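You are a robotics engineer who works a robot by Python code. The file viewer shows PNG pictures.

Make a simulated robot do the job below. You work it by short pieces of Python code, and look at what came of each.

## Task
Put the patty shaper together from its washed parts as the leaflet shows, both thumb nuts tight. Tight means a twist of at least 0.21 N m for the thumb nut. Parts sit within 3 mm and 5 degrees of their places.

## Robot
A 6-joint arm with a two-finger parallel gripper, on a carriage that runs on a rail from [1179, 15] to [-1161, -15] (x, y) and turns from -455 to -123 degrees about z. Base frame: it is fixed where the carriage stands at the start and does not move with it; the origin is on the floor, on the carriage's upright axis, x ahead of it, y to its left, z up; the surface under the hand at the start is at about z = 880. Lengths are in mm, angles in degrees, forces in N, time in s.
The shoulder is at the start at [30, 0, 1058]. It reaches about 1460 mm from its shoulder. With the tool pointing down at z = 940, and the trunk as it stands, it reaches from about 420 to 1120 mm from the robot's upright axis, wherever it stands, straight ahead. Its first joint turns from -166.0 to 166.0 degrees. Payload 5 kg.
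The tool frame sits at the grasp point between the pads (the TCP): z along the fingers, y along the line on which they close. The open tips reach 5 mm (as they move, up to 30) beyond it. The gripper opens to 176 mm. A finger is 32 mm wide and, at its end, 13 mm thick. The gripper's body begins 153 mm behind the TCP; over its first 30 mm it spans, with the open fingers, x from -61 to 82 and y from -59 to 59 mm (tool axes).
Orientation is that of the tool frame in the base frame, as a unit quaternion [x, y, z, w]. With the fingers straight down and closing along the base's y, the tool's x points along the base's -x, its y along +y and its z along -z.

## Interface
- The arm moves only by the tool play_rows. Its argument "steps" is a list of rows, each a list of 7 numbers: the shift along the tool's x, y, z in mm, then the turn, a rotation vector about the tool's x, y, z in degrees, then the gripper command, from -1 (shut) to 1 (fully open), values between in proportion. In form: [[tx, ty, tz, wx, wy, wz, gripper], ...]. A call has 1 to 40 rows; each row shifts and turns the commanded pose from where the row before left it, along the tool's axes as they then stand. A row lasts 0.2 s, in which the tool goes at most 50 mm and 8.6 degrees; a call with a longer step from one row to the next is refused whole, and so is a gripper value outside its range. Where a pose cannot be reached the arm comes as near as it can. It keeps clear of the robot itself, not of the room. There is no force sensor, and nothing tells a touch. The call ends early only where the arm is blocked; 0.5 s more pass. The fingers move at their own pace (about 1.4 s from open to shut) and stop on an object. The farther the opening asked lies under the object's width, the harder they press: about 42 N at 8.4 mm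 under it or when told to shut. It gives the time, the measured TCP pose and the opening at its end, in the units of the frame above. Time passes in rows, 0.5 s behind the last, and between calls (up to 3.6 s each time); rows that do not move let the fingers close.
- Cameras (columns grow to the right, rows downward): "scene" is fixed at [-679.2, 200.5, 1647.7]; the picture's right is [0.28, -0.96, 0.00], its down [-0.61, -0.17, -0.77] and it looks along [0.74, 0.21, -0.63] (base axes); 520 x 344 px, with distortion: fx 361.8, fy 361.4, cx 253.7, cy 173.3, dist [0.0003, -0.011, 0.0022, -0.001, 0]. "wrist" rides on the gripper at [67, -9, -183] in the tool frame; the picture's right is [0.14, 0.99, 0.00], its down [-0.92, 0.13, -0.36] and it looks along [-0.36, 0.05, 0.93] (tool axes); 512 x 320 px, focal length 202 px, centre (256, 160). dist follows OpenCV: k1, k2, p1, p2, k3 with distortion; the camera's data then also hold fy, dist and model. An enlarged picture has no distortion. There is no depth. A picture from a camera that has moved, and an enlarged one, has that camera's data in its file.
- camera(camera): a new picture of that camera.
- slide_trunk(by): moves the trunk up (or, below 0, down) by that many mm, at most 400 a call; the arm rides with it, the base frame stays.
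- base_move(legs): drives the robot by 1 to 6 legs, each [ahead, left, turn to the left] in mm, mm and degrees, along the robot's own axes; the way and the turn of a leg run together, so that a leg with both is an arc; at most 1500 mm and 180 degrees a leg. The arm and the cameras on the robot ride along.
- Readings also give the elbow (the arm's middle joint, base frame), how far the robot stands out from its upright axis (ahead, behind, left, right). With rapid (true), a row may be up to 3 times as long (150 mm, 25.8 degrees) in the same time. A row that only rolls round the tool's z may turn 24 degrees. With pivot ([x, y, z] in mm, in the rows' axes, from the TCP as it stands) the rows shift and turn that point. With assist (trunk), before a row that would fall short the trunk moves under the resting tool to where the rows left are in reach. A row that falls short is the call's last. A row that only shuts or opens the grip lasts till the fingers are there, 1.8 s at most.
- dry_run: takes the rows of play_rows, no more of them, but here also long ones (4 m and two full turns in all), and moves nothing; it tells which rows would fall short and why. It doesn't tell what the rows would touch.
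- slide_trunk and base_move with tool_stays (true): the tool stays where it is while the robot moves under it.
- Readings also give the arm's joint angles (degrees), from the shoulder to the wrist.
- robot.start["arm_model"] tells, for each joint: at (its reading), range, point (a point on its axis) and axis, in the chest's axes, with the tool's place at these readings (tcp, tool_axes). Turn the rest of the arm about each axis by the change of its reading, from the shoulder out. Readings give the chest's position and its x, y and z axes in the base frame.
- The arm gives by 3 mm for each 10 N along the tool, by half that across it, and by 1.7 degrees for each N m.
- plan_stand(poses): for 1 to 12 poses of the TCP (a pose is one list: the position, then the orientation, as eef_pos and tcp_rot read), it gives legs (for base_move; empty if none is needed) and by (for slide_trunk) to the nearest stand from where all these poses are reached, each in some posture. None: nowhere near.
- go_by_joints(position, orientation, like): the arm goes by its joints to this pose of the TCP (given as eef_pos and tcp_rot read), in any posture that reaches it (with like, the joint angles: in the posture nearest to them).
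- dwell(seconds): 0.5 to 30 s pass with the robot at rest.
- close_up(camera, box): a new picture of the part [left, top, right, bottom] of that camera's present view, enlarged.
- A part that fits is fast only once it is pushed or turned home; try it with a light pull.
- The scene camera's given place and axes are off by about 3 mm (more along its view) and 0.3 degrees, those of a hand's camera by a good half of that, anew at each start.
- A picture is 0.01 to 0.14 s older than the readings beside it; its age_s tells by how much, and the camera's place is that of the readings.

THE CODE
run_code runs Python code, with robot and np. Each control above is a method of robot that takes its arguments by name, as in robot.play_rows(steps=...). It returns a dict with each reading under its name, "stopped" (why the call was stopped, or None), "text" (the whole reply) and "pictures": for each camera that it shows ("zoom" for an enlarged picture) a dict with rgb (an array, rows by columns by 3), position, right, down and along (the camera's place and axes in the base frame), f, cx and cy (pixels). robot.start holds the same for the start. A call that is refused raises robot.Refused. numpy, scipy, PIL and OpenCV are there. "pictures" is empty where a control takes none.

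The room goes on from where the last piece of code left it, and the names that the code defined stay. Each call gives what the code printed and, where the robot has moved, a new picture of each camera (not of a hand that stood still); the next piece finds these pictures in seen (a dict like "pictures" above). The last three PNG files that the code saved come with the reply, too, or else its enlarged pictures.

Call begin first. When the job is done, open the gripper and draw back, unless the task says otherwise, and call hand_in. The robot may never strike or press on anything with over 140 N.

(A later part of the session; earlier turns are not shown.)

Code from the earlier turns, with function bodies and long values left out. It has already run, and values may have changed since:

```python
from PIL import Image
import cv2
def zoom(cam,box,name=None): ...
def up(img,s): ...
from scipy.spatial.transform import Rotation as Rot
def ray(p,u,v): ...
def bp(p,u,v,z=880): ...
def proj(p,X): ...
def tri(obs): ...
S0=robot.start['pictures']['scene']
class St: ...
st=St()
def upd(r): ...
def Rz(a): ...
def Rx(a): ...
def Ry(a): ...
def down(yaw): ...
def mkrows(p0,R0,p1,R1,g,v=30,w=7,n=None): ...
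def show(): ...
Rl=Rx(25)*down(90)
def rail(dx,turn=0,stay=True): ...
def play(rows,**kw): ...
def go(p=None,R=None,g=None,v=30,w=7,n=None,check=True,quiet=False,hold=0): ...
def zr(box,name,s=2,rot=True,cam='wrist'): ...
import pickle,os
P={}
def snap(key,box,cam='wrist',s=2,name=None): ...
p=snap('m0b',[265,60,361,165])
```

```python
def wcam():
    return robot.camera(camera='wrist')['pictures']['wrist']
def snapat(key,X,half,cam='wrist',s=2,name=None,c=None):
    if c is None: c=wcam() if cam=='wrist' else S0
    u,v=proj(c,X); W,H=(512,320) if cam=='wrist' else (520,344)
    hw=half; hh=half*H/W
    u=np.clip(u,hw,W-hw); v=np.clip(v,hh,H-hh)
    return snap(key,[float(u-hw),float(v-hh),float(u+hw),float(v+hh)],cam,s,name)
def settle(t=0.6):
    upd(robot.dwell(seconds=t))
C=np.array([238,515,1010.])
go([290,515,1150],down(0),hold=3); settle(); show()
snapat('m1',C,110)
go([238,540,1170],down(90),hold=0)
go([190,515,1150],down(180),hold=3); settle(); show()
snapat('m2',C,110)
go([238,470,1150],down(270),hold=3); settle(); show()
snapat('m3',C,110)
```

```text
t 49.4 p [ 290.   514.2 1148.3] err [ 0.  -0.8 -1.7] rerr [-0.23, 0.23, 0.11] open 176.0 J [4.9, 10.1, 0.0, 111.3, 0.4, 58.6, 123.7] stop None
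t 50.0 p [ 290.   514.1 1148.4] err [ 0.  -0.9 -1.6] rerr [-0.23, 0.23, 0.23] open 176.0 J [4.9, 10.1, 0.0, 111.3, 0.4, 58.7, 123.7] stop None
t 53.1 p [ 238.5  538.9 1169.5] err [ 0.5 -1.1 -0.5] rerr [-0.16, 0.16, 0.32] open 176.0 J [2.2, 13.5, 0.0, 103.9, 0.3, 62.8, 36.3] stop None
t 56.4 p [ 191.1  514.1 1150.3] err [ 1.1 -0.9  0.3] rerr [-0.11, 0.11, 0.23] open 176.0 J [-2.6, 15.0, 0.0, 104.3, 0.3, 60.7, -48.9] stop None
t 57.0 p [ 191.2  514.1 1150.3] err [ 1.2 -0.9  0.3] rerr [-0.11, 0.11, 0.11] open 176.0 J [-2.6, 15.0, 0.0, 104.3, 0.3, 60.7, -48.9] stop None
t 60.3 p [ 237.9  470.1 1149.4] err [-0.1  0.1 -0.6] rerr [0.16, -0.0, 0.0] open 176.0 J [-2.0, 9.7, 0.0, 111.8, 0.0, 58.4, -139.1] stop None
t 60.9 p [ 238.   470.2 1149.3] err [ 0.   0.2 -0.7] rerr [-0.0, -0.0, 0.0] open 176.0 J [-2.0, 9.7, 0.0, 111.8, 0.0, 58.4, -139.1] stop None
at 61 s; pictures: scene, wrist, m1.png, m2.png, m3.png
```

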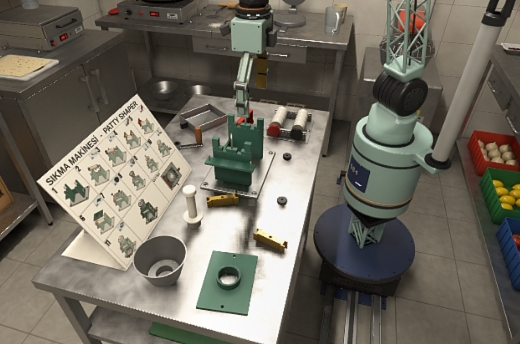

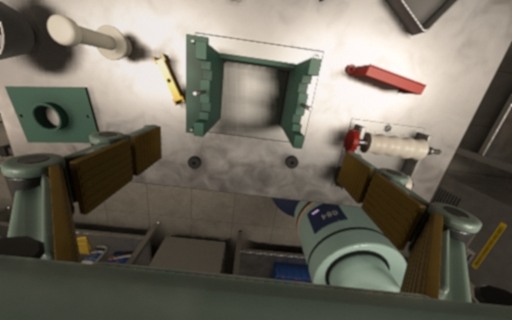

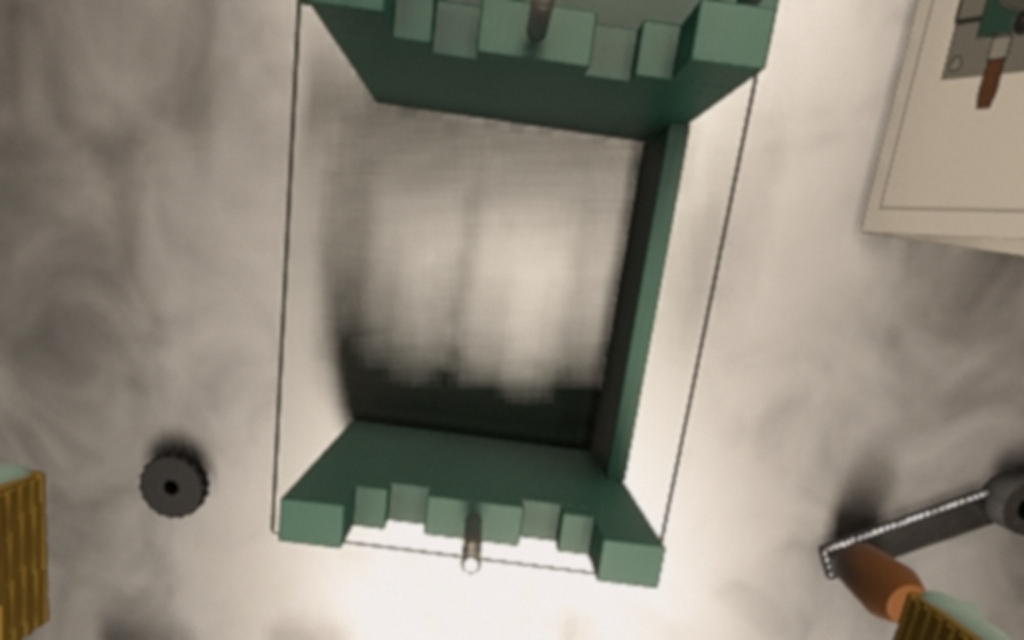

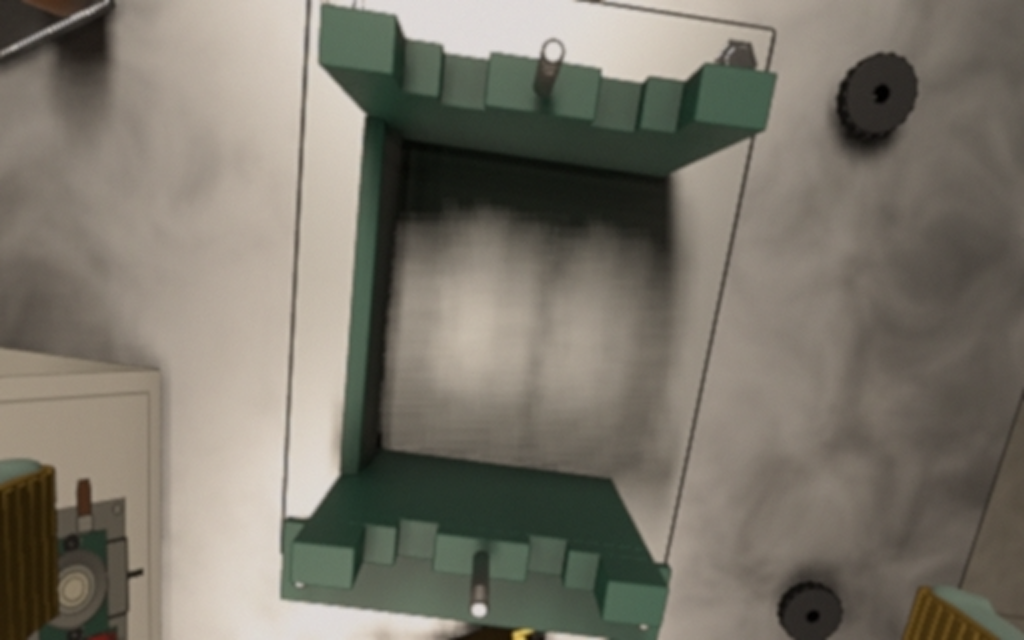

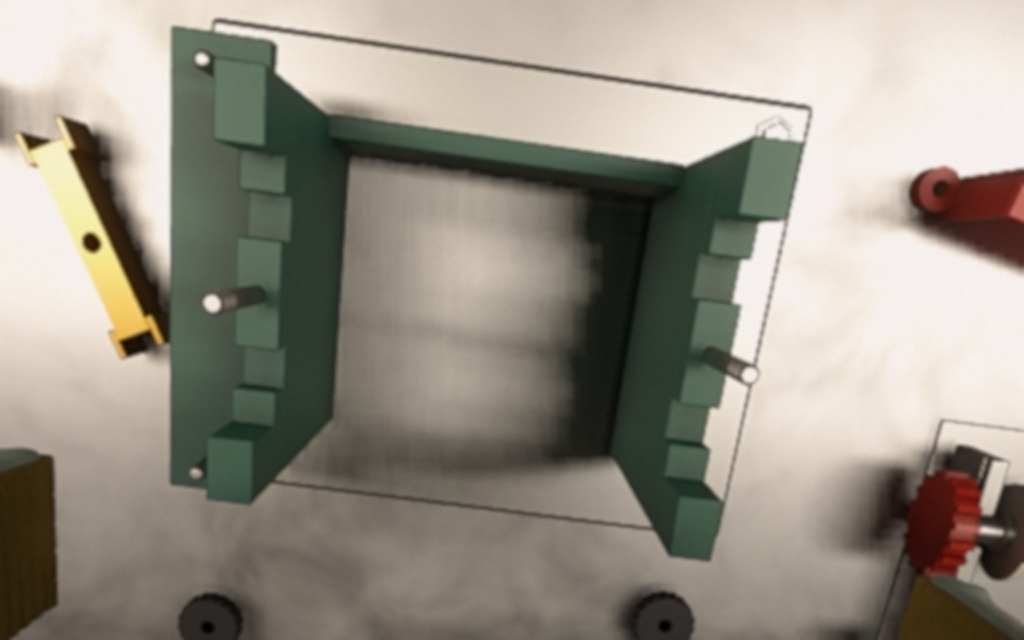

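```python
np.set_printoptions(precision=2,suppress=True,linewidth=160)
OB={
'sA':[('m0',740,441),('m2',479,608),('m3',212,303),('m0b',533,394)],
'sB':[('m0',189,367),('m1',471,564),('m2',553,49),('m3',750,375),('m0a',424,350)],
'pF':[('m0',802,198),('m3',196,472),('m0b',609,92)],
'pB':[('m0',706,593),('m3',202,59),('m0b',491,582)],
'n2':[('m1',171,487),('m2',881,93),('m3',665,625)],
'n1':[('m2',812,616),('m3',207,627)],
'BF_oo':[('m0',193,116),('m1',280,539),('m2',775,74),('m3',710,559)],
'BF_io':[('m0',243,122),('m1',282,498),('m2',765,129),('m3',670,555)],
'BF_ii':[('m0',241,201),('m1',345,505),('m2',694,121),('m3',679,497)],
'BB_oo':[('m0',175,559),('m1',658,585),('m2',323,5),('m3',802,143)],
'BB_io':[('m0',219,564),('m1',664,547),('m2',320,62),('m3',754,137)],
'BB_ii':[('m0',225,502),('m1',602,540),('m2',391,72),('m3',740,214)],
'AF_io':[('m0',744,197),('m2',607,579),('m3',250,503)],
'AF_oo':[('m0',793,204),('m2',661,624),('m3',207,498)],
'AB_io':[('m0',652,618),('m1',766,68),('m2',295,541),('m3',266,66)],
'AB_oo':[('m0',695,623),('m2',293,580),('m3',216,60)],
'cBF':[('m0',174,47),('m1',273,531),('m2',774,31)],
'fAF':[('m0',634,211),('m1',377,101),('m2',611,479),('m3',332,417)],
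'fBF':[('m0',314,161),('m1',355,420),('m2',670,177),('m3',611,455)],
}
OB['AF_io'][1]=('m2',666,586)
for k,o in OB.items():
    print(k,*tri([(P[a],u,v) for a,u,v in o]))
for k in ['m0','m1','m2','m3']:
    p=P[k]; M=np.array([p['right'],p['down'],p['along']]).T
    print(k,p['tR'].inv().apply(p['position']-p['tp']),np.degrees((p['tR'].inv()*Rot.from_matrix(M)).as_rotvec()))
print(st.r['tcp_rot'], P['m0']['right'].tolist(),P['m0']['position'].tolist())
```

```text
sA [ 156.67  512.72 1060.2 ] [2.31, 2.19, 3.05, 2.11]
sB [ 308.49  513.64 1059.23] [2.22, 2.41, 2.32, 2.58, 2.43]
pF [131.64 443.47 983.03] [1.7, 3.39, 1.69]
pB [131.94 579.84 988.15] [1.85, 3.44, 1.58]
n2 [347.58 360.51 859.68] [2.14, 2.39, 1.02]
n1 [108.06 337.18 885.05] [1.34, 1.34]
BF_oo [ 315.47  450.78 1034.7 ] [3.13, 2.07, 2.04, 1.89]
BF_io [ 301.86  450.36 1034.68] [3.32, 1.89, 1.95, 1.82]
BF_ii [ 301.14  470.38 1034.1 ] [3.25, 1.55, 2.29, 2.19]
BB_oo [ 314.21  576.81 1034.53] [3.4, 1.98, 2.17, 1.87]
BB_io [ 300.42  576.26 1035.28] [3.31, 2.23, 2.36, 2.17]
BB_ii [ 300.54  555.96 1035.88] [2.52, 2.63, 2.8, 1.8]
AF_io [ 163.19  450.17 1035.04] [3.23, 1.92, 2.68]
AF_oo [ 149.62  449.85 1035.98] [3.13, 1.37, 2.54]
AB_io [ 162.64  574.41 1038.81] [3.09, 1.36, 1.86, 2.04]
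AB_oo [ 149.58  574.19 1040.6 ] [2.7, 1.54, 2.31]
cBF [364.46 415.01 864.27] [2.92, 2.81, 2.62]
fAF [163.02 449.71 871.23] [3.83, 2.26, 2.37, 2.19]
fBF [301.11 450.17 870.81] [4.04, 0.84, 1.36, 2.05]
m0 [  68.75   -9.37 -182.86] [-17.34 -15.17  80.99]
m1 [  66.87   -8.87 -184.8 ] [-17.42 -15.14  81.28]
m2 [  66.15   -8.7  -184.65] [-17.64 -15.27  80.99]
m3 [  65.6   -8.2 -184.3] [-17.42 -15.1   81.08]
[0.707, 0.707, 0.0, 0.0] [-0.9898, -0.142, 0.0048] [249.0, 471.5, 1333.3]
at 61 s; pictures: none, as the robot has not moved
```

```python
from scipy.optimize import least_squares
def camM(p):
    M=np.array([p['right'],p['down'],p['along']],float).T
    U,_,Vt=np.linalg.svd(M); return U@Vt
M0=np.array([[0.14,0.99,0.0],[-0.92,0.13,-0.36],[-0.36,0.05,0.93]]).T
U,_,Vt=np.linalg.svd(M0); M0=U@Vt; T0=np.array([67,-9,-183.])
def corr(p,x,mode):
    if mode=='cam': M=camM(p); o=np.array(p['position'],float)
    elif mode=='tcp': M=p['tR'].as_matrix()@M0; o=p['tp']+p['tR'].apply(T0)
    elif mode=='cmd': M=p['cR'].as_matrix()@M0; o=p['cp']+p['cR'].apply(T0)
    o=o+M@x[:3]; M=M@Rot.from_rotvec(np.radians(x[3:6])).as_matrix()
    q={k:v for k,v in p.items()}; q.update(position=o,right=M[:,0],down=M[:,1],along=M[:,2])
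    if len(x)>6: q['f']=p['f']*(1+x[6]/100)
    return q
OB['AF_io']=[('m0',744,197),('m2',607,579),('m3',250,503)]
OB['AF_oo']=[('m0',793,204),('m2',603,618),('m3',207,498)]
del OB['AF_io'],OB['AF_oo']
keys=list(OB)
def fit(mode,nf):
    X0=np.array([tri([(P[a],u,v) for a,u,v in OB[k]])[0] for k in keys])
    def res(z):
        x=z[:nf];X=z[nf:].reshape(-1,3);r=[]
        Q={a:corr(P[a],x,mode) for a in set(a for k in keys for a,_,_ in OB[k])}
        for k,Xk in zip(keys,X):
            for a,u,v in OB[k]: r+=list(proj(Q[a],Xk)-[u,v])
        return np.r_[r,x[:3]/2,x[3:6]/0.3]
    s=least_squares(res,np.r_[np.zeros(nf),X0.ravel()],loss='soft_l1',f_scale=2)
    return s
for mode in ['cam','tcp','cmd']:
    for nf in (6,7):
        s=fit(mode,nf); print(mode,nf,np.sqrt(np.mean(s.fun[:-6]**2)),s.x[:nf]); print(dict(zip(keys,s.x[nf:].reshape(-1,3).round(1).tolist())))
```

```text
cam 6 1.1921029676905055 [ 0.93  0.33 -0.97 -0.06  0.97 -2.34]
{'sA': [157.1, 508.3, 1064.8], 'sB': [306.9, 516.5, 1063.7], 'pF': [135.2, 439.5, 989.8], 'pB': [128.9, 574.1, 992.9], 'n2': [350.1, 372.0, 880.4], 'n1': [120.9, 336.3, 899.1], 'BF_oo': [316.9, 455.0, 1039.9], 'BF_io': [303.5, 454.0, 1040.0], 'BF_ii': [302.0, 473.6, 1038.7], 'BB_oo': [309.7, 578.7, 1041.8], 'BB_io': [296.3, 577.7, 1041.7], 'BB_ii': [297.4, 557.9, 1041.8], 'AB_io': [160.9, 570.0, 1044.2], 'AB_oo': [148.1, 568.7, 1045.4], 'cBF': [365.5, 421.9, 872.7], 'fAF': [167.1, 447.6, 881.0], 'fBF': [302.5, 453.7, 880.2]}
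cam 7 1.1911779062442758 [ 0.86 -0.1  -1.08 -0.02  0.98 -2.35  0.71]
{'sA': [157.1, 508.3, 1063.1], 'sB': [306.9, 516.6, 1061.9], 'pF': [135.6, 439.7, 988.8], 'pB': [129.1, 574.0, 991.2], 'n2': [348.8, 373.8, 883.1], 'n1': [123.1, 339.7, 904.3], 'BF_oo': [316.9, 455.0, 1038.1], 'BF_io': [303.5, 454.0, 1038.2], 'BF_ii': [302.0, 473.6, 1037.0], 'BB_oo': [309.7, 578.7, 1039.8], 'BB_io': [296.4, 577.7, 1039.8], 'BB_ii': [297.4, 557.8, 1040.0], 'AB_io': [160.9, 570.0, 1042.2], 'AB_oo': [148.0, 568.7, 1043.4], 'cBF': [364.7, 422.5, 873.0], 'fAF': [167.7, 448.1, 882.1], 'fBF': [302.0, 454.1, 881.4]}
tcp 6 1.305528071972526 [2.53 2.64 1.62 0.03 0.   0.32]
{'sA': [165.4, 512.9, 1091.0], 'sB': [299.9, 513.8, 1090.2], 'pF': [142.4, 452.2, 1023.2], 'pB': [143.5, 572.5, 1028.8], 'n2': [333.3, 382.8, 925.5], 'n1': [118.8, 350.0, 917.1], 'BF_oo': [306.6, 458.3, 1067.8], 'BF_io': [294.6, 457.9, 1068.0], 'BF_ii': [294.0, 475.6, 1067.3], 'BB_oo': [305.4, 569.2, 1069.5], 'BB_io': [293.4, 568.8, 1070.1], 'BB_ii': [293.4, 551.1, 1070.4], 'AB_io': [172.5, 567.4, 1073.8], 'AB_oo': [160.1, 567.1, 1073.8], 'cBF': [349.0, 426.8, 919.2], 'fAF': [172.6, 458.2, 926.8], 'fBF': [293.9, 457.7, 924.1]}
tcp 7 1.2565634537070989 [ 2.59  3.65  1.72 -0.1  -0.01  0.31 -1.84]
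{'sA': [165.3, 512.9, 1095.2], 'sB': [299.9, 513.8, 1094.4], 'pF': [141.5, 451.8, 1025.8], 'pB': [143.2, 572.5, 1033.3], 'n2': [336.2, 378.6, 919.7], 'n1': [111.8, 340.1, 901.1], 'BF_oo': [306.5, 458.3, 1072.5], 'BF_io': [294.6, 458.0, 1072.5], 'BF_ii': [294.1, 475.5, 1071.4], 'BB_oo': [305.2, 569.1, 1074.5], 'BB_io': [293.3, 568.7, 1074.9], 'BB_ii': [293.4, 551.1, 1074.7], 'AB_io': [172.7, 567.2, 1078.9], 'AB_oo': [160.4, 566.9, 1079.1], 'cBF': [350.7, 425.4, 919.3], 'fAF': [171.2, 457.1, 924.8], 'fBF': [295.2, 456.6, 920.9]}
cmd 6 1.4149905837336099 [ 1.8   0.74  0.28 -0.04  0.29 -0.21]
{'sA': [161.3, 512.9, 1078.4], 'sB': [303.3, 515.1, 1076.5], 'pF': [139.3, 449.4, 1011.1], 'pB': [138.4, 575.1, 1014.5], 'n2': [337.9, 380.3, 912.2], 'n1': [117.3, 345.5, 906.2], 'BF_oo': [310.7, 456.6, 1053.9], 'BF_io': [298.0, 456.2, 1054.0], 'BF_ii': [297.3, 474.8, 1053.1], 'BB_oo': [308.4, 573.8, 1055.9], 'BB_io': [295.7, 573.3, 1056.5], 'BB_ii': [296.0, 554.6, 1056.4], 'AB_io': [167.9, 570.6, 1060.0], 'AB_oo': [155.3, 569.9, 1060.5], 'cBF': [355.7, 424.5, 898.3], 'fAF': [170.5, 456.4, 909.8], 'fBF': [297.0, 456.6, 907.8]}
cmd 7 1.3627840882357354 [ 1.85  1.56  0.57 -0.18  0.28 -0.19 -1.68]
{'sA': [161.2, 512.9, 1081.9], 'sB': [303.4, 515.1, 1080.0], 'pF': [138.5, 449.1, 1013.3], 'pB': [138.1, 575.2, 1018.4], 'n2': [340.4, 376.7, 907.3], 'n1': [111.2, 336.8, 892.6], 'BF_oo': [310.7, 456.6, 1057.9], 'BF_io': [298.0, 456.1, 1057.8], 'BF_ii': [297.4, 474.7, 1056.6], 'BB_oo': [308.3, 573.7, 1060.2], 'BB_io': [295.7, 573.2, 1060.6], 'BB_ii': [296.1, 554.7, 1060.0], 'AB_io': [168.0, 570.5, 1064.5], 'AB_oo': [155.4, 569.9, 1065.0], 'cBF': [357.3, 423.2, 898.1], 'fAF': [169.1, 455.4, 907.9], 'fBF': [298.2, 455.6, 905.1]}
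at 61 s; pictures: none, as the robot has not moved
```

```python
def viewpose(X,yaw,tilt,d,row=105,roll=0):
    # tilt>0: the tool leans so that it looks farther toward the picture's bottom (away from the camera side)
    R=down(yaw)*Ry(-tilt)*Rx(roll)
    dirc=M0@np.array([0,(row-160)/201.9,1]); dirc/=np.linalg.norm(dirc)
    cam=np.array(X)-d*R.apply(dirc)
    return cam-R.apply(T0),R
def full(key,name=None):
    p=dict(wcam()); p['tp']=st.p.copy(); p['tR']=st.R; p['cp']=st.cp.copy(); p['cR']=st.cR;p['cam']='wrist'; P[key]=p; return p
VS=[(270,22,340),(270,-30,340),(225,20,340),(180,25,340),(180,-30,340),(135,25,330),(90,28,330),(90,0,430),(90,-25,350),(45,25,340),(0,25,340),(0,-30,350)]
for v in VS:
    p,R=viewpose(C,*v); print(v,p,[ (p+R.apply([0,s*100,10]))[2].round() for s in (-1,1)])
```

```text
(270, 22, 340) [ 242.15  543.77 1165.68] [np.float64(1156.0), np.float64(1156.0)]
(270, -30, 340) [ 242.15  410.03 1128.52] [np.float64(1120.0), np.float64(1120.0)]
(225, 20, 340) [ 257.42  528.56 1166.59] [np.float64(1157.0), np.float64(1157.0)]
(180, 25, 340) [ 274.87  510.85 1163.96] [np.float64(1155.0), np.float64(1155.0)]
(180, -30, 340) [ 133.03  510.85 1128.52] [np.float64(1120.0), np.float64(1120.0)]
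(135, 25, 330) [ 257.4   489.53 1155.39] [np.float64(1146.0), np.float64(1146.0)]
(90, 28, 330) [ 233.71  475.7  1153.53] [np.float64(1145.0), np.float64(1145.0)]
(90, 0, 430) [ 235.14  537.29 1254.63] [np.float64(1245.0), np.float64(1245.0)]
(90, -25, 350) [ 234.    612.5  1146.67] [np.float64(1138.0), np.float64(1138.0)]
(45, 25, 340) [ 208.99  491.86 1163.96] [np.float64(1155.0), np.float64(1155.0)]
(0, 25, 340) [ 201.13  519.15 1163.96] [np.float64(1155.0), np.float64(1155.0)]
(0, -30, 350) [ 347.04  519.   1137.65] [np.float64(1129.0), np.float64(1129.0)]
at 61 s; pictures: none, as the robot has not moved
```

```python
VK=[]
for i,v in enumerate(VS):
    p,R=viewpose(C,*v)
    try:
        go(p,R,hold=2,quiet=True)
    except RuntimeError as e:
        print('skip',v,e); continue
    settle(); show()
    c=full('f%d'%i)
    snapat('v%d'%i,C+[0,0,-30],125,c=c); VK.append('v%d'%i)
def sheet(keys,name,cols=3,w=512):
    ims=[cv2.resize(P[k]['rgb'] if isinstance(k,str) else k,(w,w*5//8),interpolation=cv2.INTER_AREA) for k in keys]
    while len(ims)%cols: ims.append(np.zeros_like(ims[0]))
    Image.fromarray(np.vstack([np.hstack(ims[i:i+cols]) for i in range(0,len(ims),cols)])).save(name)
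for k in VK: os.remove(k+'.png')
sheet(VK,'a.png')
```

```text
t 63.1 p [ 247.8  541.9 1167.2] err [ 5.65 -1.87  1.52] rerr [-0.25, 0.37, -0.24] open 176.0 J [8.8, 22.8, 0.0, 93.1, 11.4, 83.6, -153.1] stop None
t 65.9 p [ 242.4  409.3 1127.9] err [ 0.25 -0.73 -0.62] rerr [-0.08, -0.19, -0.22] open 176.0 J [-21.9, 1.2, 0.0, 132.2, -43.3, 39.5, -86.7] stop None
t 69.0 p [ 258.7  528.3 1166.5] err [ 1.28 -0.26 -0.09] rerr [-0.14, 0.28, 0.25] open 176.0 J [13.2, 14.9, 0.0, 105.1, 20.6, 68.3, -118.6] stop None
t 71.6 p [ 276.5  509.9 1164.1] err [ 1.63 -0.95  0.14] rerr [-0.29, 0.18, 0.3] open 176.0 J [16.1, 5.7, 0.0, 119.5, 31.3, 49.4, -87.0] stop None
t 74.4 p [ 133.8  513.  1128.7] err [0.77 2.15 0.18] rerr [-0.17, -0.02, 0.19] open 176.0 J [-14.6, 30.6, 0.0, 86.9, -17.2, 87.5, -32.1] stop None
t 77.4 p [ 257.3  487.9 1155.9] err [-0.1  -1.63  0.51] rerr [0.04, 0.38, -0.03] open 176.0 J [2.8, -0.4, 0.0, 127.9, 8.5, 27.8, -15.5] stop None
t 79.9 p [ 233.3  474.5 1153.3] err [-0.41 -1.2  -0.23] rerr [0.15, 0.47, 0.12] open 176.0 J [-14.3, 3.1, 0.0, 125.3, -36.2, 39.3, 79.2] stop None
t 82.2 p [ 241.5  536.4 1255.3] err [ 6.36 -0.89  0.67] rerr [-0.16, 0.16, 0.16] open 176.0 J [2.1, 11.1, 0.0, 96.4, 0.3, 72.5, 36.5] stop None
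t 84.3 p [ 234.4  612.6 1149.5] err [0.4  0.1  2.83] rerr [0.19, 0.28, -0.23] open 176.0 J [11.0, 30.2, 0.0, 83.1, 11.7, 88.9, 25.5] stop None
t 87.8 p [ 211.8  490.2 1165.2] err [ 2.81 -1.66  1.24] rerr [0.12, 0.26, 0.25] open 176.0 J [-15.7, 13.6, 0.0, 108.4, -27.4, 64.8, 112.7] stop None
t 90.3 p [ 203.7  519.2 1164.1] err [2.57 0.05 0.14] rerr [0.09, 0.4, 0.14] open 176.0 J [-9.9, 23.1, 0.0, 93.6, -16.2, 82.5, 143.5] stop None
t 93.1 p [ 349.1  519.7 1137.5] err [ 2.06  0.7  -0.15] rerr [0.11, 0.38, -0.03] open 176.0 J [27.3, 6.0, 0.0, 124.9, 40.4, 50.0, 74.6] stop None
at 93 s; pictures: scene, wrist, a.png
```

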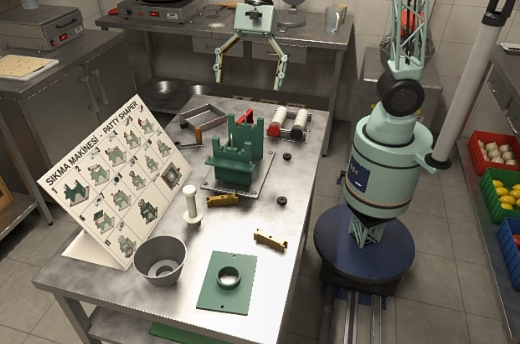

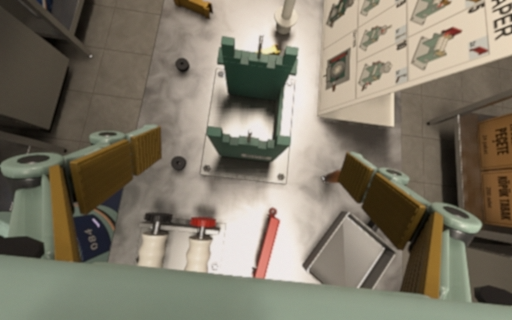

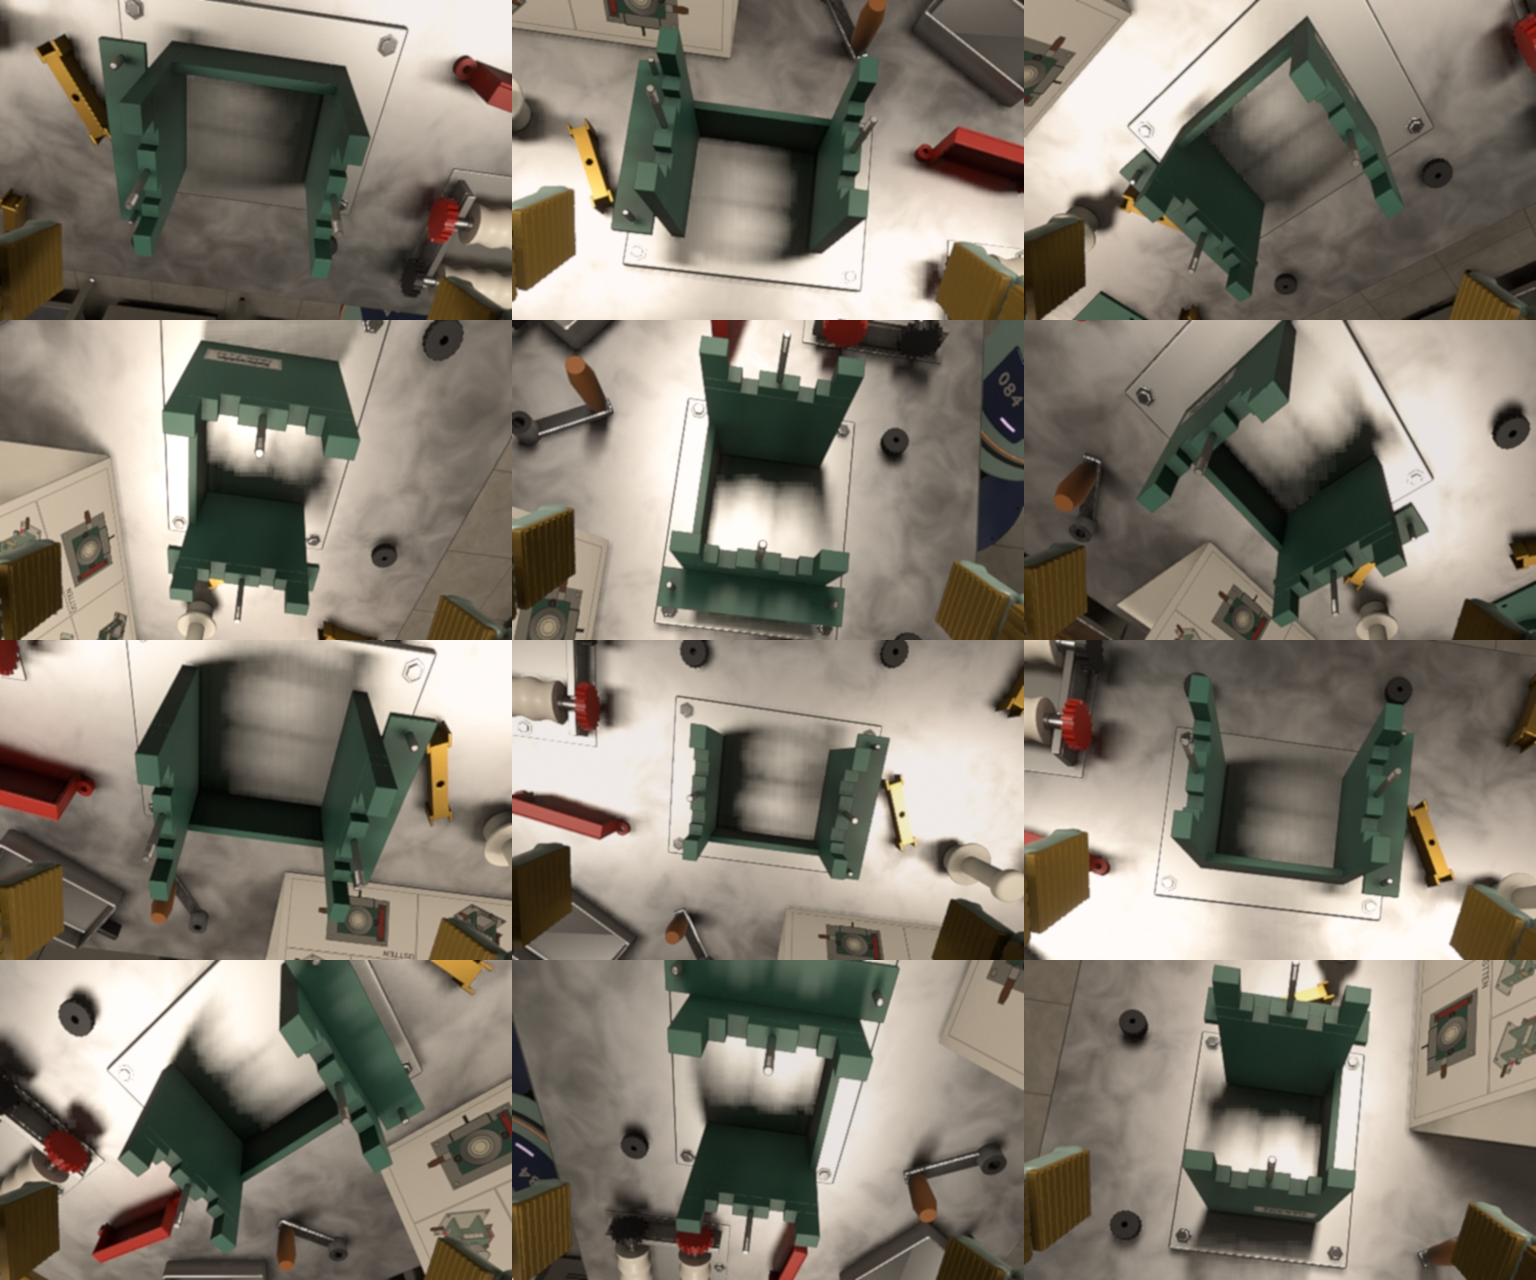

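```python
def T(k,u,v): return (k,2*u+0.5,2*v+0.5)
OB['sA']+= [T('v0',134,207),T('v1',141,90),T('v3',238,298),T('v4',250,224),T('v7',343,181),T('v10',256,109),T('v8',372,133)]
OB['sB']+= [T('v0',337,232),T('v1',361,122),T('v3',259,133),T('v4',275,14),T('v7',181,158),T('v10',234,291),T('v11',248,200),T('v8',161,102)]
OB['n2']+= [T('v2',413,174),T('v3',443,20),T('v4',384,119),T('v5',490,111),T('v11',101,266),T('v7',181,10)]
OB['n1']+= [T('v2',262,285),T('v3',385,236),T('v8',376,49),T('v9',74,58),T('v11',108,61),T('v7',383,11)]
OB['cBF']+= [T('v1',349,290),T('v2',409,127),T('v4',343,102),T('v11',147,288),T('v7',164,56)]
OB['slot1']=[('m0',211,201),('m3',665,474)]; del OB['slot1']
keys=list(OB)
for mode in ['cam','tcp','cmd']:
    for nf in (6,):
        s=fit(mode,nf); print(mode,nf,np.sqrt(np.mean(s.fun[:-6]**2)),s.x[:nf]); print(dict(zip(keys,s.x[nf:].reshape(-1,3).round(1).tolist())))
for k in VK:
    p=P[k]; M=camM(p)
    print(k,p['tR'].inv().apply(p['position']-p['tp']),np.degrees((Rot.from_matrix(M0).inv()*p['tR'].inv()*Rot.from_matrix(M)).as_rotvec()))
```

```text
cam 6 61.01769282431958 [ 2.18  2.74 -6.28  0.01  0.19 -0.46]
{'sA': [158.1, 511.4, 1071.8], 'sB': [306.2, 514.3, 1072.4], 'pF': [133.0, 443.2, 994.9], 'pB': [131.2, 578.2, 997.5], 'n2': [343.0, 371.9, 894.5], 'n1': [126.6, 347.7, 917.6], 'BF_oo': [314.8, 452.4, 1046.4], 'BF_io': [301.4, 451.8, 1046.3], 'BF_ii': [300.6, 471.4, 1045.2], 'BB_oo': [311.9, 575.9, 1048.3], 'BB_io': [298.5, 575.4, 1048.3], 'BB_ii': [299.0, 555.6, 1048.4], 'AB_io': [163.2, 572.5, 1050.3], 'AB_oo': [150.5, 571.7, 1051.6], 'cBF': [360.4, 419.8, 887.8], 'fAF': [164.4, 449.8, 884.0], 'fBF': [300.9, 451.0, 883.0]}
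tcp 6 61.393656263803464 [ 2.03 -3.98 13.47 -0.15 -0.04  0.64]
{'sA': [163.2, 513.6, 1068.0], 'sB': [302.2, 513.5, 1068.6], 'pF': [139.4, 451.3, 1001.1], 'pB': [141.4, 574.8, 1007.8], 'n2': [335.3, 378.3, 900.6], 'n1': [130.0, 359.5, 921.8], 'BF_oo': [308.6, 456.1, 1045.4], 'BF_io': [296.2, 455.8, 1045.3], 'BF_ii': [295.8, 474.1, 1044.7], 'BB_oo': [308.4, 571.2, 1045.6], 'BB_io': [296.0, 570.9, 1045.5], 'BB_ii': [295.5, 552.4, 1047.3], 'AB_io': [170.2, 569.8, 1051.0], 'AB_oo': [158.0, 569.5, 1052.5], 'cBF': [352.1, 423.9, 894.4], 'fAF': [171.1, 457.6, 906.4], 'fBF': [294.6, 456.4, 903.2]}
cmd 6 60.2181728253151 [ 2.65 -0.44  3.37  0.02  0.04  0.04]
{'sA': [159.8, 513.4, 1068.8], 'sB': [303.8, 514.7, 1070.4], 'pF': [138.2, 449.5, 1004.7], 'pB': [137.7, 576.6, 1007.1], 'n2': [338.9, 376.0, 897.4], 'n1': [127.7, 354.7, 919.7], 'BF_oo': [311.1, 455.7, 1047.9], 'BF_io': [298.3, 455.3, 1048.0], 'BF_ii': [297.6, 474.1, 1047.2], 'BB_oo': [309.4, 574.0, 1050.1], 'BB_io': [296.6, 573.6, 1050.6], 'BB_ii': [296.7, 554.7, 1050.7], 'AB_io': [167.4, 571.7, 1053.6], 'AB_oo': [154.8, 571.0, 1054.3], 'cBF': [356.2, 423.0, 891.9], 'fAF': [169.1, 455.9, 899.6], 'fBF': [297.7, 455.5, 897.3]}
v0 [  68.74  -11.46 -182.56] [-0.09 -0.05  0.15]
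v1 [  67.93   -9.92 -184.08] [ 0.07 -0.25  0.07]
v2 [  66.28   -9.05 -184.2 ] [ 0.07 -0.05  0.09]
v3 [  65.88   -8.79 -183.85] [ 0.11 -0.1   0.05]
v4 [  67.87   -8.54 -183.37] [-0.17 -0.05  0.17]
v5 [  65.37   -8.42 -185.01] [-0.01 -0.11  0.07]
v6 [  66.71   -7.93 -183.56] [-0.02 -0.06  0.  ]
v7 [  65.64   -6.4  -183.73] [ 0.02 -0.04  0.07]
v8 [  66.53   -8.98 -183.79] [ 0.12 -0.05  0.14]
v9 [  66.22   -7.51 -183.91] [ 0.03 -0.05  0.07]
v10 [  68.11  -10.26 -184.73] [-0.08 -0.07  0.1 ]
v11 [  67.2    -8.31 -183.07] [ 0.1  -0.02  0.02]
at 93 s; pictures: none, as the robot has not moved
```

```python
src=r'''
from scipy.ndimage import map_coordinates, gaussian_filter
# primitives in part frame: ('box',lo,hi) ; ('cyl',p0,p1,r0,r1) ; ('circ',c,axis,r) ; ('seg',a,b)
def box(x0,x1,y0,y1,z0,z1,e=True): return ('box',np.array([min(x0,x1),min(y0,y1),min(z0,z1)],float),np.array([max(x0,x1),max(y0,y1),max(z0,z1)],float),e)
def cyl(a,b,r,r1=None,e='s01',occ=True): return ('cyl',np.array(a,float),np.array(b,float),float(r),float(r if r1 is None else r1),e,occ)
def circ(c,ax,r): return ('circ',np.array(c,float),np.array(ax,float),float(r))
def seg(a,b): return ('seg',np.array(a,float),np.array(b,float))
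def basis(ax):
    ax=ax/np.linalg.norm(ax); t=np.array([1.,0,0]) if abs(ax[0])<0.8 else np.array([0,1.,0])
    u=np.cross(ax,t);u/=np.linalg.norm(u); return ax,u,np.cross(ax,u)
BE=[((0,j,k),(1,j,k)) for j in (0,1) for k in (0,1)]+[((i,0,k),(i,1,k)) for i in (0,1) for k in (0,1)]+[((i,j,0),(i,j,1)) for i in (0,1) for j in (0,1)]
def samples(prims,o,counts=None,step=3.0):
    # returns points, tangents, counts. o: camera position in the part frame
    X=[];Tn=[];cs=[];ci=0
    def cnt(L,mn=2):
        nonlocal ci
        n=counts[ci] if counts is not None else int(np.clip(L/step,mn,40))
        ci+=1; cs.append(n); return n
    def line(a,b):
        n=cnt(np.linalg.norm(b-a)); t=((np.arange(n)+0.5)/n*0.86+0.07)[:,None]
        X.append(a+t*(b-a)); Tn.append(np.tile((b-a)/(np.linalg.norm(b-a)+1e-9),(n,1)))
    def ring(c,ax,r):
        _,u,v=basis(ax); n=cnt(2*np.pi*r*1.5,14); t=(np.arange(n)/n*2*np.pi)[:,None]
        X.append(c+r*(np.cos(t)*u+np.sin(t)*v)); Tn.append(-np.sin(t)*u+np.cos(t)*v)
    for p in prims:
        if p[0]=='box':
            if not p[3]: continue
            B=np.array([p[1],p[2]])
            for a,b in BE: line(B[a,[0,1,2]],B[b,[0,1,2]])
        elif p[0]=='seg': line(p[1],p[2])
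        elif p[0]=='circ': ring(p[1],p[2],p[3])
        elif p[0]=='cyl':
            _,a,b,r0,r1,e,_=p; ax=b-a; L=np.linalg.norm(ax); ax=ax/L
            if '0' in e: ring(a,ax,r0)
            if '1' in e: ring(b,ax,r1)
            if 's' in e:
                w=o-a; h=w@ax; wp=w-h*ax; D=np.linalg.norm(wp)+1e-9; e1=wp/D; e2=np.cross(ax,e1)
                c=np.clip((r0+(r1-r0)*h/L)/D,-0.999,0.999); s=np.sqrt(1-c*c)
                for sg in (1,-1):
                    n=c*e1+sg*s*e2; line(a+r0*n,b+r1*n)
    return np.vstack(X),np.vstack(Tn),cs
def hidden(prims,X,o,eps=0.25):
    d=o-X; d=d/np.linalg.norm(d,axis=1,keepdims=True); h=np.zeros(len(X),bool)
    for p in prims:
        if p[0]=='box':
            lo=p[1]+eps*0.4;hi=p[2]-eps*0.4
            with np.errstate(divide='ignore',invalid='ignore'):
                t1=(lo-X)/d;t2=(hi-X)/d
            tn=np.minimum(t1,t2).max(1);tf=np.maximum(t1,t2).min(1)
            h|=(tf>np.maximum(tn,0))
        elif p[0]=='cyl' and p[6]:
            _,a,b,r0,r1,e,_=p; ax=b-a; L=np.linalg.norm(ax); ax=ax/L; r=min(r0,r1)-eps
            w=X-a; wa=w@ax; da=d@ax; wp=w-wa[:,None]*ax; dp=d-da[:,None]*ax
            A=(dp*dp).sum(1)+1e-12;Bq=(wp*dp).sum(1);Cq=(wp*wp).sum(1)-r*r; disc=Bq*Bq-A*Cq
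            sq=np.sqrt(np.maximum(disc,0)); t1=(-Bq-sq)/A;t2=(-Bq+sq)/A
            with np.errstate(divide='ignore',invalid='ignore'):
                s1=(eps*0.4-wa)/da;s2=(L-eps*0.4-wa)/da
            tn=np.maximum(t1,np.minimum(s1,s2));tf=np.minimum(t2,np.maximum(s1,s2))
            h|=(disc>0)&(tf>np.maximum(tn,0))
    return h
def pj(p,X):
    c=(X-p['o'])@p['M']
    return np.stack([p['f']*c[:,0]/c[:,2]+p['cx'],p['f']*c[:,1]/c[:,2]+p['cy']],1)
def smooth(p):
    if 'sm' not in p:
        g=np.sqrt(p['rgb'].astype(np.float32)/255)*255
        p['sm']=np.stack([gaussian_filter(g[...,i],1.0) for i in range(3)],-1)
    return p['sm']
def findedges(p,uv,n,rng,thr=1.0):
    im=smooth(p); s=np.arange(-rng-1,rng+1.01,0.5)
    t=np.stack([-n[:,1],n[:,0]],1); prof=0
    for k in (-2,0,2):
        q=uv[:,None,:]+s[None,:,None]*n[:,None,:]+k*t[:,None,:]
        prof=prof+np.stack([map_coordinates(im[...,i],[q[...,1],q[...,0]],order=1,mode='nearest') for i in range(3)],-1)/3
    g=np.linalg.norm(prof[:,4:]-prof[:,:-4],axis=2)/2/np.sqrt(3); s=s[2:-2]
    loc=np.zeros_like(g,bool); loc[:,1:-1]=(g[:,1:-1]>=g[:,2:])&(g[:,1:-1]>g[:,:-2])
    sc=np.where(loc,np.sqrt(g)*np.exp(-0.5*(s/(rng*0.7))**2),0); i=np.clip(sc.argmax(1),1,len(s)-2); a=np.arange(len(i))
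    g0,g1,g2=g[a,i-1],g[a,i],g[a,i+1]; off=s[i]+0.5*np.clip(0.5*(g0-g2)/(g0-2*g1+g2-1e-9),-1,1)
    return off,(sc.max(1)>0)&(g1>thr),g1
def posemat(x): return np.array(x[:3],float),Rot.from_euler('xyz',x[3:6],degrees=True).as_matrix()
def local(cam,t,R):
    # camera expressed in the part frame (part at t,R)
    return dict(o=R.T@(cam['o']-t),M=R.T@cam['M'],f=cam['f'],cx=cam['cx'],cy=cam['cy'])
def match(p,cam,prims,rng,occ=(),step=3.0,thr=1.0,mask=None):
    X,Tn,cs=samples(prims,cam['o'],step=step)
    uv=pj(cam,X); d=pj(cam,X+0.1*Tn)-uv; dl=np.linalg.norm(d,axis=1); d=d/(dl[:,None]+1e-12); n=np.stack([-d[:,1],d[:,0]],1)
    H,W=p['rgb'].shape[:2]
    ok=(~hidden(list(prims)+list(occ),X,cam['o']))&(uv[:,0]>rng)&(uv[:,0]<W-rng)&(uv[:,1]>rng)&(uv[:,1]<H-rng)&(((X-cam['o'])@cam['M'])[:,2]>10)
    if mask is not None: ok&=mask(uv,X)
    idx=np.where(ok)[0]
    if len(idx)==0: return dict(cs=cs,idx=idx,q=np.zeros((0,2)),n=np.zeros((0,2)),vis=uv[idx],w=np.zeros(0))
    off,good,g=findedges(p,uv[idx],n[idx],rng,thr)
    return dict(cs=cs,idx=idx[good],q=(uv[idx]+off[:,None]*n[idx])[good],n=n[idx][good],vis=uv[idx],w=np.minimum(1,np.sqrt(g[good]/4)))
def resid(m,cam,prims):
    X,_,_=samples(prims,cam['o'],counts=m['cs'])
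    return ((pj(cam,X[m['idx']])-m['q'])*m['n']).sum(1)*m['w']
def draw(p,cam,prims,occ=(),col=(255,0,255),im=None,step=1.0):
    im=p['rgb'].copy() if im is None else im
    X,Tn,cs=samples(prims,cam['o'],step=step); ok=~hidden(list(prims)+list(occ),X,cam['o'])
    for u,v in pj(cam,X[ok]):
        if abs(u)<5000 and abs(v)<5000: cv2.circle(im,(int(round(u*8)),int(round(v*8))),7,col,-1,cv2.LINE_AA,3)
    return im
def mkcam(p,x=None,mode='cam'):
    q=corr(p,np.zeros(6) if x is None else x,mode)
    return dict(o=q['position'],M=np.array([q['right'],q['down'],q['along']]).T,f=q['f'],cx=q['cx'],cy=q['cy'])
'''
open('lib.py','w').write(src); exec(src)
FD=dict(xi=66.,xo=79.,yw=61.,yp=42.,zt=168.,zs=143.,zb=131.,ys=24.,ws=14.,zbase=8.,xs=72.5,zst=190.,rs=3.,
        lx=106.,ly=78.,lz=104.,lt=8.,px=94.,py=65.,pz=124.,pr=3.,bx0=-115.,bx1=125.,by0=-92.,by1=92.,wy=53.,wz=70.,wy1=61.)
def frame(d):
    g=type('G',(),d); L=[]
    L.append(box(g.bx0,g.bx1,g.by0,g.by1,0,g.zbase,False))
    cs=[(g.bx0,g.by0),(g.bx1,g.by0),(g.bx1,g.by1),(g.bx0,g.by1)]
    for s in (-1,1):
        a,b=s*g.xi,s*g.xo
        prof=[(-g.yw,g.zbase),(-g.yw,g.zt),(-g.yp,g.zt),(-g.yp,g.zs),(-g.ys-g.ws/2,g.zs),(-g.ys-g.ws/2,g.zb),(-g.ys+g.ws/2,g.zb),(-g.ys+g.ws/2,g.zs)]
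        prof=prof+[(-y,z) for y,z in prof[::-1]]
        for i,(y,z) in enumerate(prof):
            y2,z2=prof[(i+1)%len(prof)]
            L+= [seg((a,y,z),(b,y,z)),seg((a,y,z),(a,y2,z2)),seg((b,y,z),(b,y2,z2))]
        L.append(box(a,b,-g.yw,g.yw,g.zbase,g.zb,False))
        L.append(box(a,b,-g.ys+g.ws/2,g.ys-g.ws/2,g.zb-1,g.zs,False))
        for t in (-1,1):
            L.append(box(a,b,t*(g.ys+g.ws/2),t*g.yw,g.zb-1,g.zs,False)); L.append(box(a,b,t*g.yp,t*g.yw,g.zb-1,g.zt,False))
            if s<0: L.append(cyl((-g.px,t*g.py,g.lz),(-g.px,t*g.py,g.pz),g.pr,e='s1'))
        L.append(cyl((s*g.xs,0,g.zs),(s*g.xs,0,g.zst),g.rs,e='s1'))
    L.append(box(-g.lx,-g.xo,-g.ly,g.ly,g.lz-g.lt,g.lz))
    L.append(box(-g.xi,g.xi,g.wy,g.wy1,g.zbase,g.wz))
    return L
FP=np.array([232,514,880,0,0,0.4])
ims=[draw(P[k],local(mkcam(P[k],mode='cmd'),*posemat(FP)),frame(FD)) for k in ['v1','v3','v4','v10']]
sheet(ims,'a.png',2,1024)
```

```text
at 93 s; pictures: none, as the robot has not moved
```

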